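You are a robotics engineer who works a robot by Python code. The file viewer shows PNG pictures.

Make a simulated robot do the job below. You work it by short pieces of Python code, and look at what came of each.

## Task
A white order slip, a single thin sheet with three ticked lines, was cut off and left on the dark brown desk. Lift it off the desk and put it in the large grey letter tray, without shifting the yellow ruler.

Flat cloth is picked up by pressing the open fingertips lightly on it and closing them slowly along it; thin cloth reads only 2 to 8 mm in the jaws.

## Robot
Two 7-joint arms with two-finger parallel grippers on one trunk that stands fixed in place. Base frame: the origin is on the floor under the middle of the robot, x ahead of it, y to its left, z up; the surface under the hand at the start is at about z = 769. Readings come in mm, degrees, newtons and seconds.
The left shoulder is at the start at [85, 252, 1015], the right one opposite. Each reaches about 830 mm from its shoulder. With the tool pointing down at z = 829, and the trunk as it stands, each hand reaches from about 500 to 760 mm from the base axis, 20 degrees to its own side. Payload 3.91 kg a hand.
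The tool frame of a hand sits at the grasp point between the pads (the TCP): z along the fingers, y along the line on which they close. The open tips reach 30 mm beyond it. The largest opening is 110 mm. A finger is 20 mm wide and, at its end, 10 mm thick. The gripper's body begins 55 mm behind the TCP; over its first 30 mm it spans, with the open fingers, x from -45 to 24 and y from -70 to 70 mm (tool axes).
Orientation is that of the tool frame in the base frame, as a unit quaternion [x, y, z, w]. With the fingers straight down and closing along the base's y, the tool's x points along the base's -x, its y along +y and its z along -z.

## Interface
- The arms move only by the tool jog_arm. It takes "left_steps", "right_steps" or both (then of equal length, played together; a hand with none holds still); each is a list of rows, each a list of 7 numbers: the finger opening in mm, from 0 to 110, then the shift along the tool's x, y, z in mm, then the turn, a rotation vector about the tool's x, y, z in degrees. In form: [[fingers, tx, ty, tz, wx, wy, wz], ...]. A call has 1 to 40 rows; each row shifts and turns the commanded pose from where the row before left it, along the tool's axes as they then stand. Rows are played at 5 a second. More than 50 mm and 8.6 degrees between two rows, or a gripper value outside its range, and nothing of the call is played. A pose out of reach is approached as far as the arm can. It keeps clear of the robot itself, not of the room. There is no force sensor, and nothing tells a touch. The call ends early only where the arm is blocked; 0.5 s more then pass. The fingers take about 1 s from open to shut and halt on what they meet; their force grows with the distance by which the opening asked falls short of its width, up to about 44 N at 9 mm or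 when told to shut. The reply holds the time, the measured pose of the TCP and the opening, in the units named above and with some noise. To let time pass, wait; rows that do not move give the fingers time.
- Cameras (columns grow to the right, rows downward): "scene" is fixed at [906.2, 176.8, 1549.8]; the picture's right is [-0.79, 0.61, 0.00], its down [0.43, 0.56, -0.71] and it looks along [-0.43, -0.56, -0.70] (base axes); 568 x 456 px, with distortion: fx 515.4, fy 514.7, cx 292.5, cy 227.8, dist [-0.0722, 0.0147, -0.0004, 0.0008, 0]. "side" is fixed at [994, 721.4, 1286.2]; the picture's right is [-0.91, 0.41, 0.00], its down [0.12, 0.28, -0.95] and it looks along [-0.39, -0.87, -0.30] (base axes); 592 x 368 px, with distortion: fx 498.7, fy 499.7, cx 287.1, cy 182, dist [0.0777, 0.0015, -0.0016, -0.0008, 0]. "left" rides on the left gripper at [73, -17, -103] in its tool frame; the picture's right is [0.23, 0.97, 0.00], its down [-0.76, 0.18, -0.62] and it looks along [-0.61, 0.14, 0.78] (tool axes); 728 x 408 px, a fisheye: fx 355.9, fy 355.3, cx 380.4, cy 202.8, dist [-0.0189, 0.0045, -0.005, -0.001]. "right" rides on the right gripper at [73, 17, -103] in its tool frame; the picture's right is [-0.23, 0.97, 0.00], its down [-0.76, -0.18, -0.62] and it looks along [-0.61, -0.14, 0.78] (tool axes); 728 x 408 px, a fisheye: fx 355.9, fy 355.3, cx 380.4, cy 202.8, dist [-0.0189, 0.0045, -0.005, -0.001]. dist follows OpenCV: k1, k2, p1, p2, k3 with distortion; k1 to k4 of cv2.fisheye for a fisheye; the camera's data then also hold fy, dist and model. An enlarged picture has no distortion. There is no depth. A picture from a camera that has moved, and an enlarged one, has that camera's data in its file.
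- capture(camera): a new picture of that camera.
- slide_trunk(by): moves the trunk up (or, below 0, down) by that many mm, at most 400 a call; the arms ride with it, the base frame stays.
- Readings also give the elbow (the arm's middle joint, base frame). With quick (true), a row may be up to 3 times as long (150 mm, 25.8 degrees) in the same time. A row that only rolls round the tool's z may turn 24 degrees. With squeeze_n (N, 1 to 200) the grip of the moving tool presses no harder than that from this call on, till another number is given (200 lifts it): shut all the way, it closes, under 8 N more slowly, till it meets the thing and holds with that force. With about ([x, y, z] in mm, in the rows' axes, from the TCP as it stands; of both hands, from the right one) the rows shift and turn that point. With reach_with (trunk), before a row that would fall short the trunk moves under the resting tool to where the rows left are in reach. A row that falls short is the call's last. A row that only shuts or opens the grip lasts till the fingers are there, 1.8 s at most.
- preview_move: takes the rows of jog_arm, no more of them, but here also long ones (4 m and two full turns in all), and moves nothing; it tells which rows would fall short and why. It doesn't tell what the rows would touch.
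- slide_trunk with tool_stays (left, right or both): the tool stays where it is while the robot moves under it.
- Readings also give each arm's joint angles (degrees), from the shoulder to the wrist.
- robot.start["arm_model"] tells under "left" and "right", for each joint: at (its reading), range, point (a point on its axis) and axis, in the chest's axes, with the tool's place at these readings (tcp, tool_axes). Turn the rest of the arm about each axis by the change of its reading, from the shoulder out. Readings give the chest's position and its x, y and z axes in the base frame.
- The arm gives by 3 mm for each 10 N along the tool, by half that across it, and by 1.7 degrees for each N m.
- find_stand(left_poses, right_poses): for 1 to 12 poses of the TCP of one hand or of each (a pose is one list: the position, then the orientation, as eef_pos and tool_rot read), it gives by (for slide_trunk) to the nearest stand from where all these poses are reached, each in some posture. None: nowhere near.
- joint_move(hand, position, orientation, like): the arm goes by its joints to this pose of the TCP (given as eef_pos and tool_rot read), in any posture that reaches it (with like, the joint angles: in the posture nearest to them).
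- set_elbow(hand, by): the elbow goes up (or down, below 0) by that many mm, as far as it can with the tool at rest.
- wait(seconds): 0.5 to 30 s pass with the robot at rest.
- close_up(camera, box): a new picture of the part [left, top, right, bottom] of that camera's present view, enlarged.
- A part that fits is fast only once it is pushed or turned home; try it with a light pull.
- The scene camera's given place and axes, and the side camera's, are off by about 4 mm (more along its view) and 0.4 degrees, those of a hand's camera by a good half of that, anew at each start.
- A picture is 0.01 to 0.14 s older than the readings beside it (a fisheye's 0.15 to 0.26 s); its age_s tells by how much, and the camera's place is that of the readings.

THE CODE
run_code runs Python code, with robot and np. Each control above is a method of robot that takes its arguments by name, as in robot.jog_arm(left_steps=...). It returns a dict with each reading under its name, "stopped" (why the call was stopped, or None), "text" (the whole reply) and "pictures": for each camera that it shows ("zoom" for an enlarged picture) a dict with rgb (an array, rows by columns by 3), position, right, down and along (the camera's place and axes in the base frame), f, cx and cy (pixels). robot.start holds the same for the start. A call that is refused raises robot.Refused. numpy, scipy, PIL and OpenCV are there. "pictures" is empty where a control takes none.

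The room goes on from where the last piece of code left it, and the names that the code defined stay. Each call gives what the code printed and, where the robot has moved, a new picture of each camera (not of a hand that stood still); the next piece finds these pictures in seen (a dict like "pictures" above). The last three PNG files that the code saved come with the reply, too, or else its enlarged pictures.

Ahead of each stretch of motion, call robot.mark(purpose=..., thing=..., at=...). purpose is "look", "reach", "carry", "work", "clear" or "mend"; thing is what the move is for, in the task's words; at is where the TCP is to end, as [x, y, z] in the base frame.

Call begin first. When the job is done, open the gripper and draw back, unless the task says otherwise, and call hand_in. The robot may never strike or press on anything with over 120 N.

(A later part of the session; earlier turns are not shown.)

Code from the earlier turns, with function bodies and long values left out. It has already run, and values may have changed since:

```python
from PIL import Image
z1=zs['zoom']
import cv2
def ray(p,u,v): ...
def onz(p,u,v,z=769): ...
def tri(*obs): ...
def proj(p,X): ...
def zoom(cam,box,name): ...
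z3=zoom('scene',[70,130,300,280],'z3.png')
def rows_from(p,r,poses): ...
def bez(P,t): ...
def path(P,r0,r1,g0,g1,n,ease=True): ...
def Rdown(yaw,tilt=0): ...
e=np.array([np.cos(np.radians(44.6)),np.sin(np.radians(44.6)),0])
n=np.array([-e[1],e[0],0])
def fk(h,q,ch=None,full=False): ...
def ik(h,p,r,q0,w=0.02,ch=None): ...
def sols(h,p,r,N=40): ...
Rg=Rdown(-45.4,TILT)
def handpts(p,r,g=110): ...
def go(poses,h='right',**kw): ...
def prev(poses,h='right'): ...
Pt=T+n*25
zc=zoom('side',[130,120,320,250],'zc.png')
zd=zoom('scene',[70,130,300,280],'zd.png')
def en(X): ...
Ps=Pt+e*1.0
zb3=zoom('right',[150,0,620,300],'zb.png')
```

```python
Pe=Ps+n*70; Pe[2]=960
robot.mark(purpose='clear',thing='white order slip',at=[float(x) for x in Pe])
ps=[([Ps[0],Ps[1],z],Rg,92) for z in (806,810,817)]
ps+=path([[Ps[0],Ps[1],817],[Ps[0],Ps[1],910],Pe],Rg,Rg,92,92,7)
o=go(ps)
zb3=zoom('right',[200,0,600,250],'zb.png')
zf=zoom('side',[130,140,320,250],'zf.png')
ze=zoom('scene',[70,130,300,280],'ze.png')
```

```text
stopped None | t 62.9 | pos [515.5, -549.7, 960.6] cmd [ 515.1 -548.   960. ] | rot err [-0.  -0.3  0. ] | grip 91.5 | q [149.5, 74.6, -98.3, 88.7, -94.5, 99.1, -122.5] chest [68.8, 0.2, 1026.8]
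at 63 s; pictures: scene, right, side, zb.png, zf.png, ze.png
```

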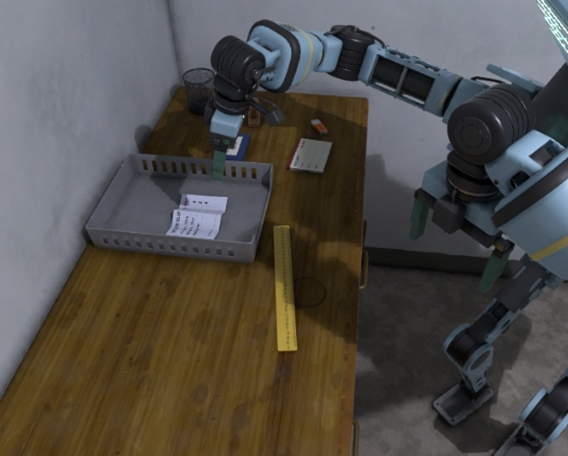

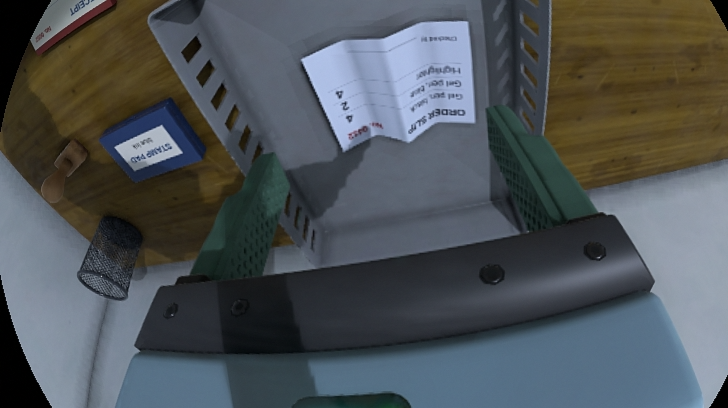

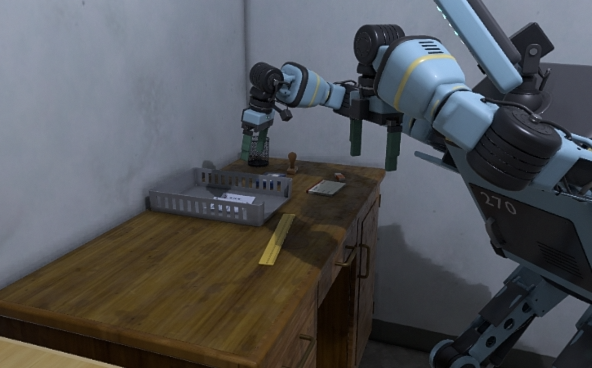

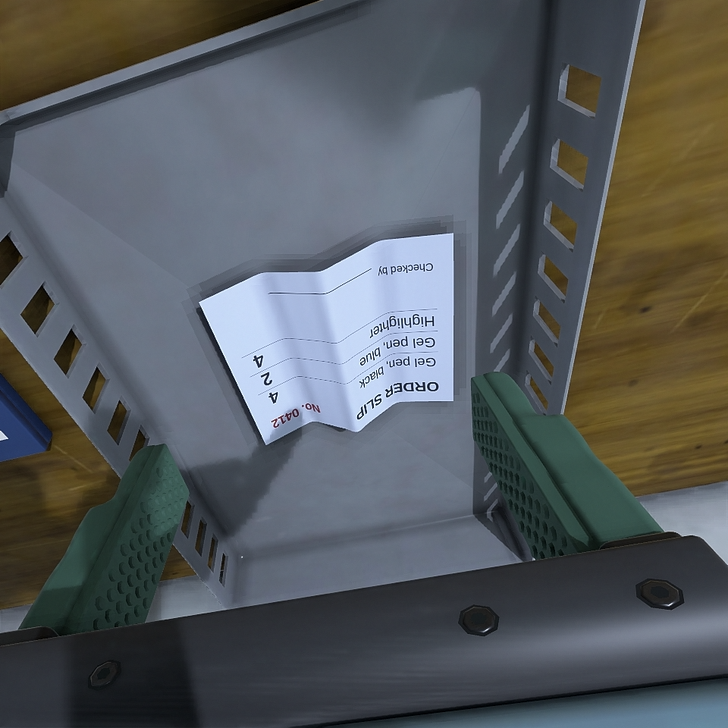

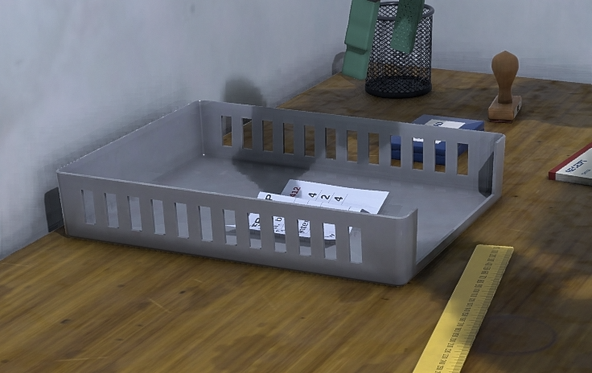

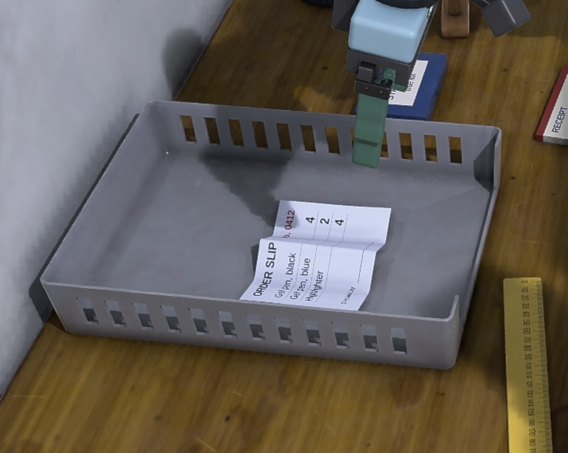

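```python
zz=robot.close_up(camera='scene',box=[180,320,380,456])['pictures']['zoom']
def ymask(im):
    h=cv2.cvtColor(im,cv2.COLOR_RGB2HSV).astype(int); return h
a=np.hstack([z1['rgb'][:200,180:420],zz['rgb'][:200,180:420]]); b=np.hstack([z3['rgb'][253:453,328:568],ze['rgb'][253:453,328:568]])
Image.fromarray(np.vstack([a,b])).resize((960,800)).save('cmp.png')
def shift(A,B,box,m=12):
    l,t,r,bb=box; g=lambda x:cv2.Laplacian(cv2.GaussianBlur(cv2.cvtColor(x,cv2.COLOR_RGB2GRAY),(0,0),1.2),cv2.CV_32F)
    res=cv2.matchTemplate(g(B)[t-m:bb+m,l-m:r+m],g(A)[t:bb,l:r],cv2.TM_CCOEFF_NORMED); _,v,_,loc=cv2.minMaxLoc(res); return loc[0]-m,loc[1]-m,round(v,2)
print('ruler end',shift(z1['rgb'],zz['rgb'],(270,60,340,126)),'other end',shift(z3['rgb'],ze['rgb'],(498,270,550,340)),'tray',shift(z3['rgb'],ze['rgb'],(40,270,200,350)))
print('ridge',tri((zb3,323,270),(ze,376,252)),tri((zb3,354,432),(ze,260,238)))
print('length',np.linalg.norm(onz(zb3,199,302,778)-onz(zb3,454,233,778)))
```

```text
ruler end (0, 0, 0.95) other end (0, 0, 0.91) tray (0, 0, 0.84)
ridge (array([ 534., -558.,  788.]), [np.float64(1.7395505512202536), np.float64(1.7395505512201006)]) (array([ 607.8, -634.7,  792.5]), [np.float64(3.023270542935393), np.float64(3.0232705429353395)])
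length 140.50162117959698
at 63 s; pictures: cmp.png
```

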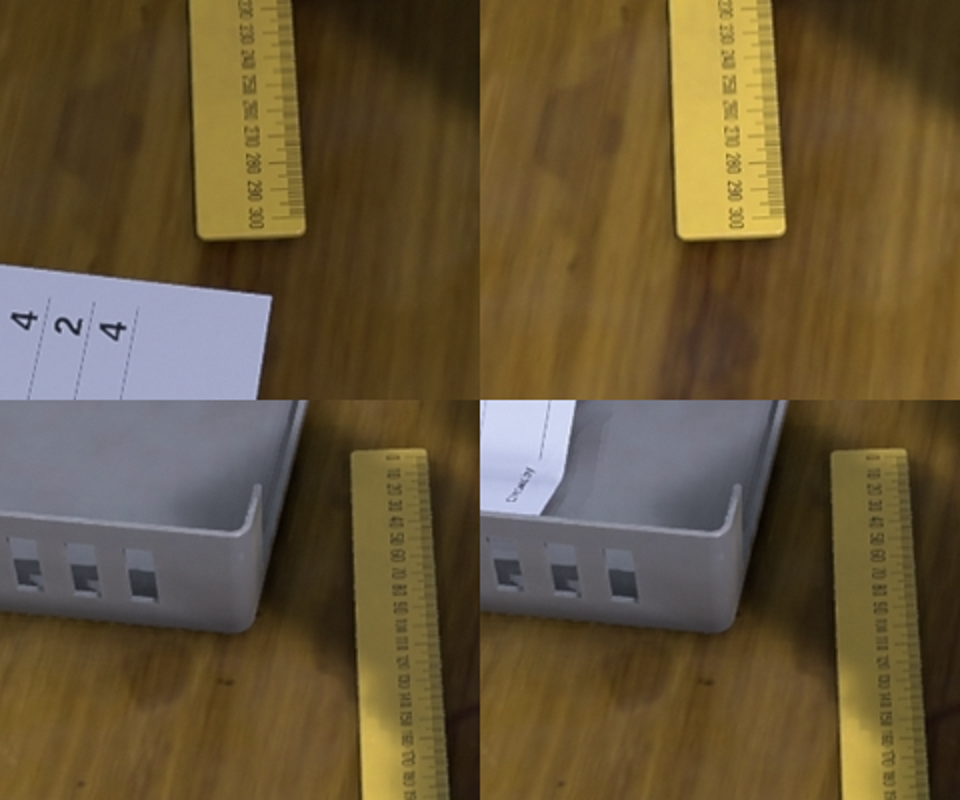

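Request:
hand_in()

```text
Handed in.
```

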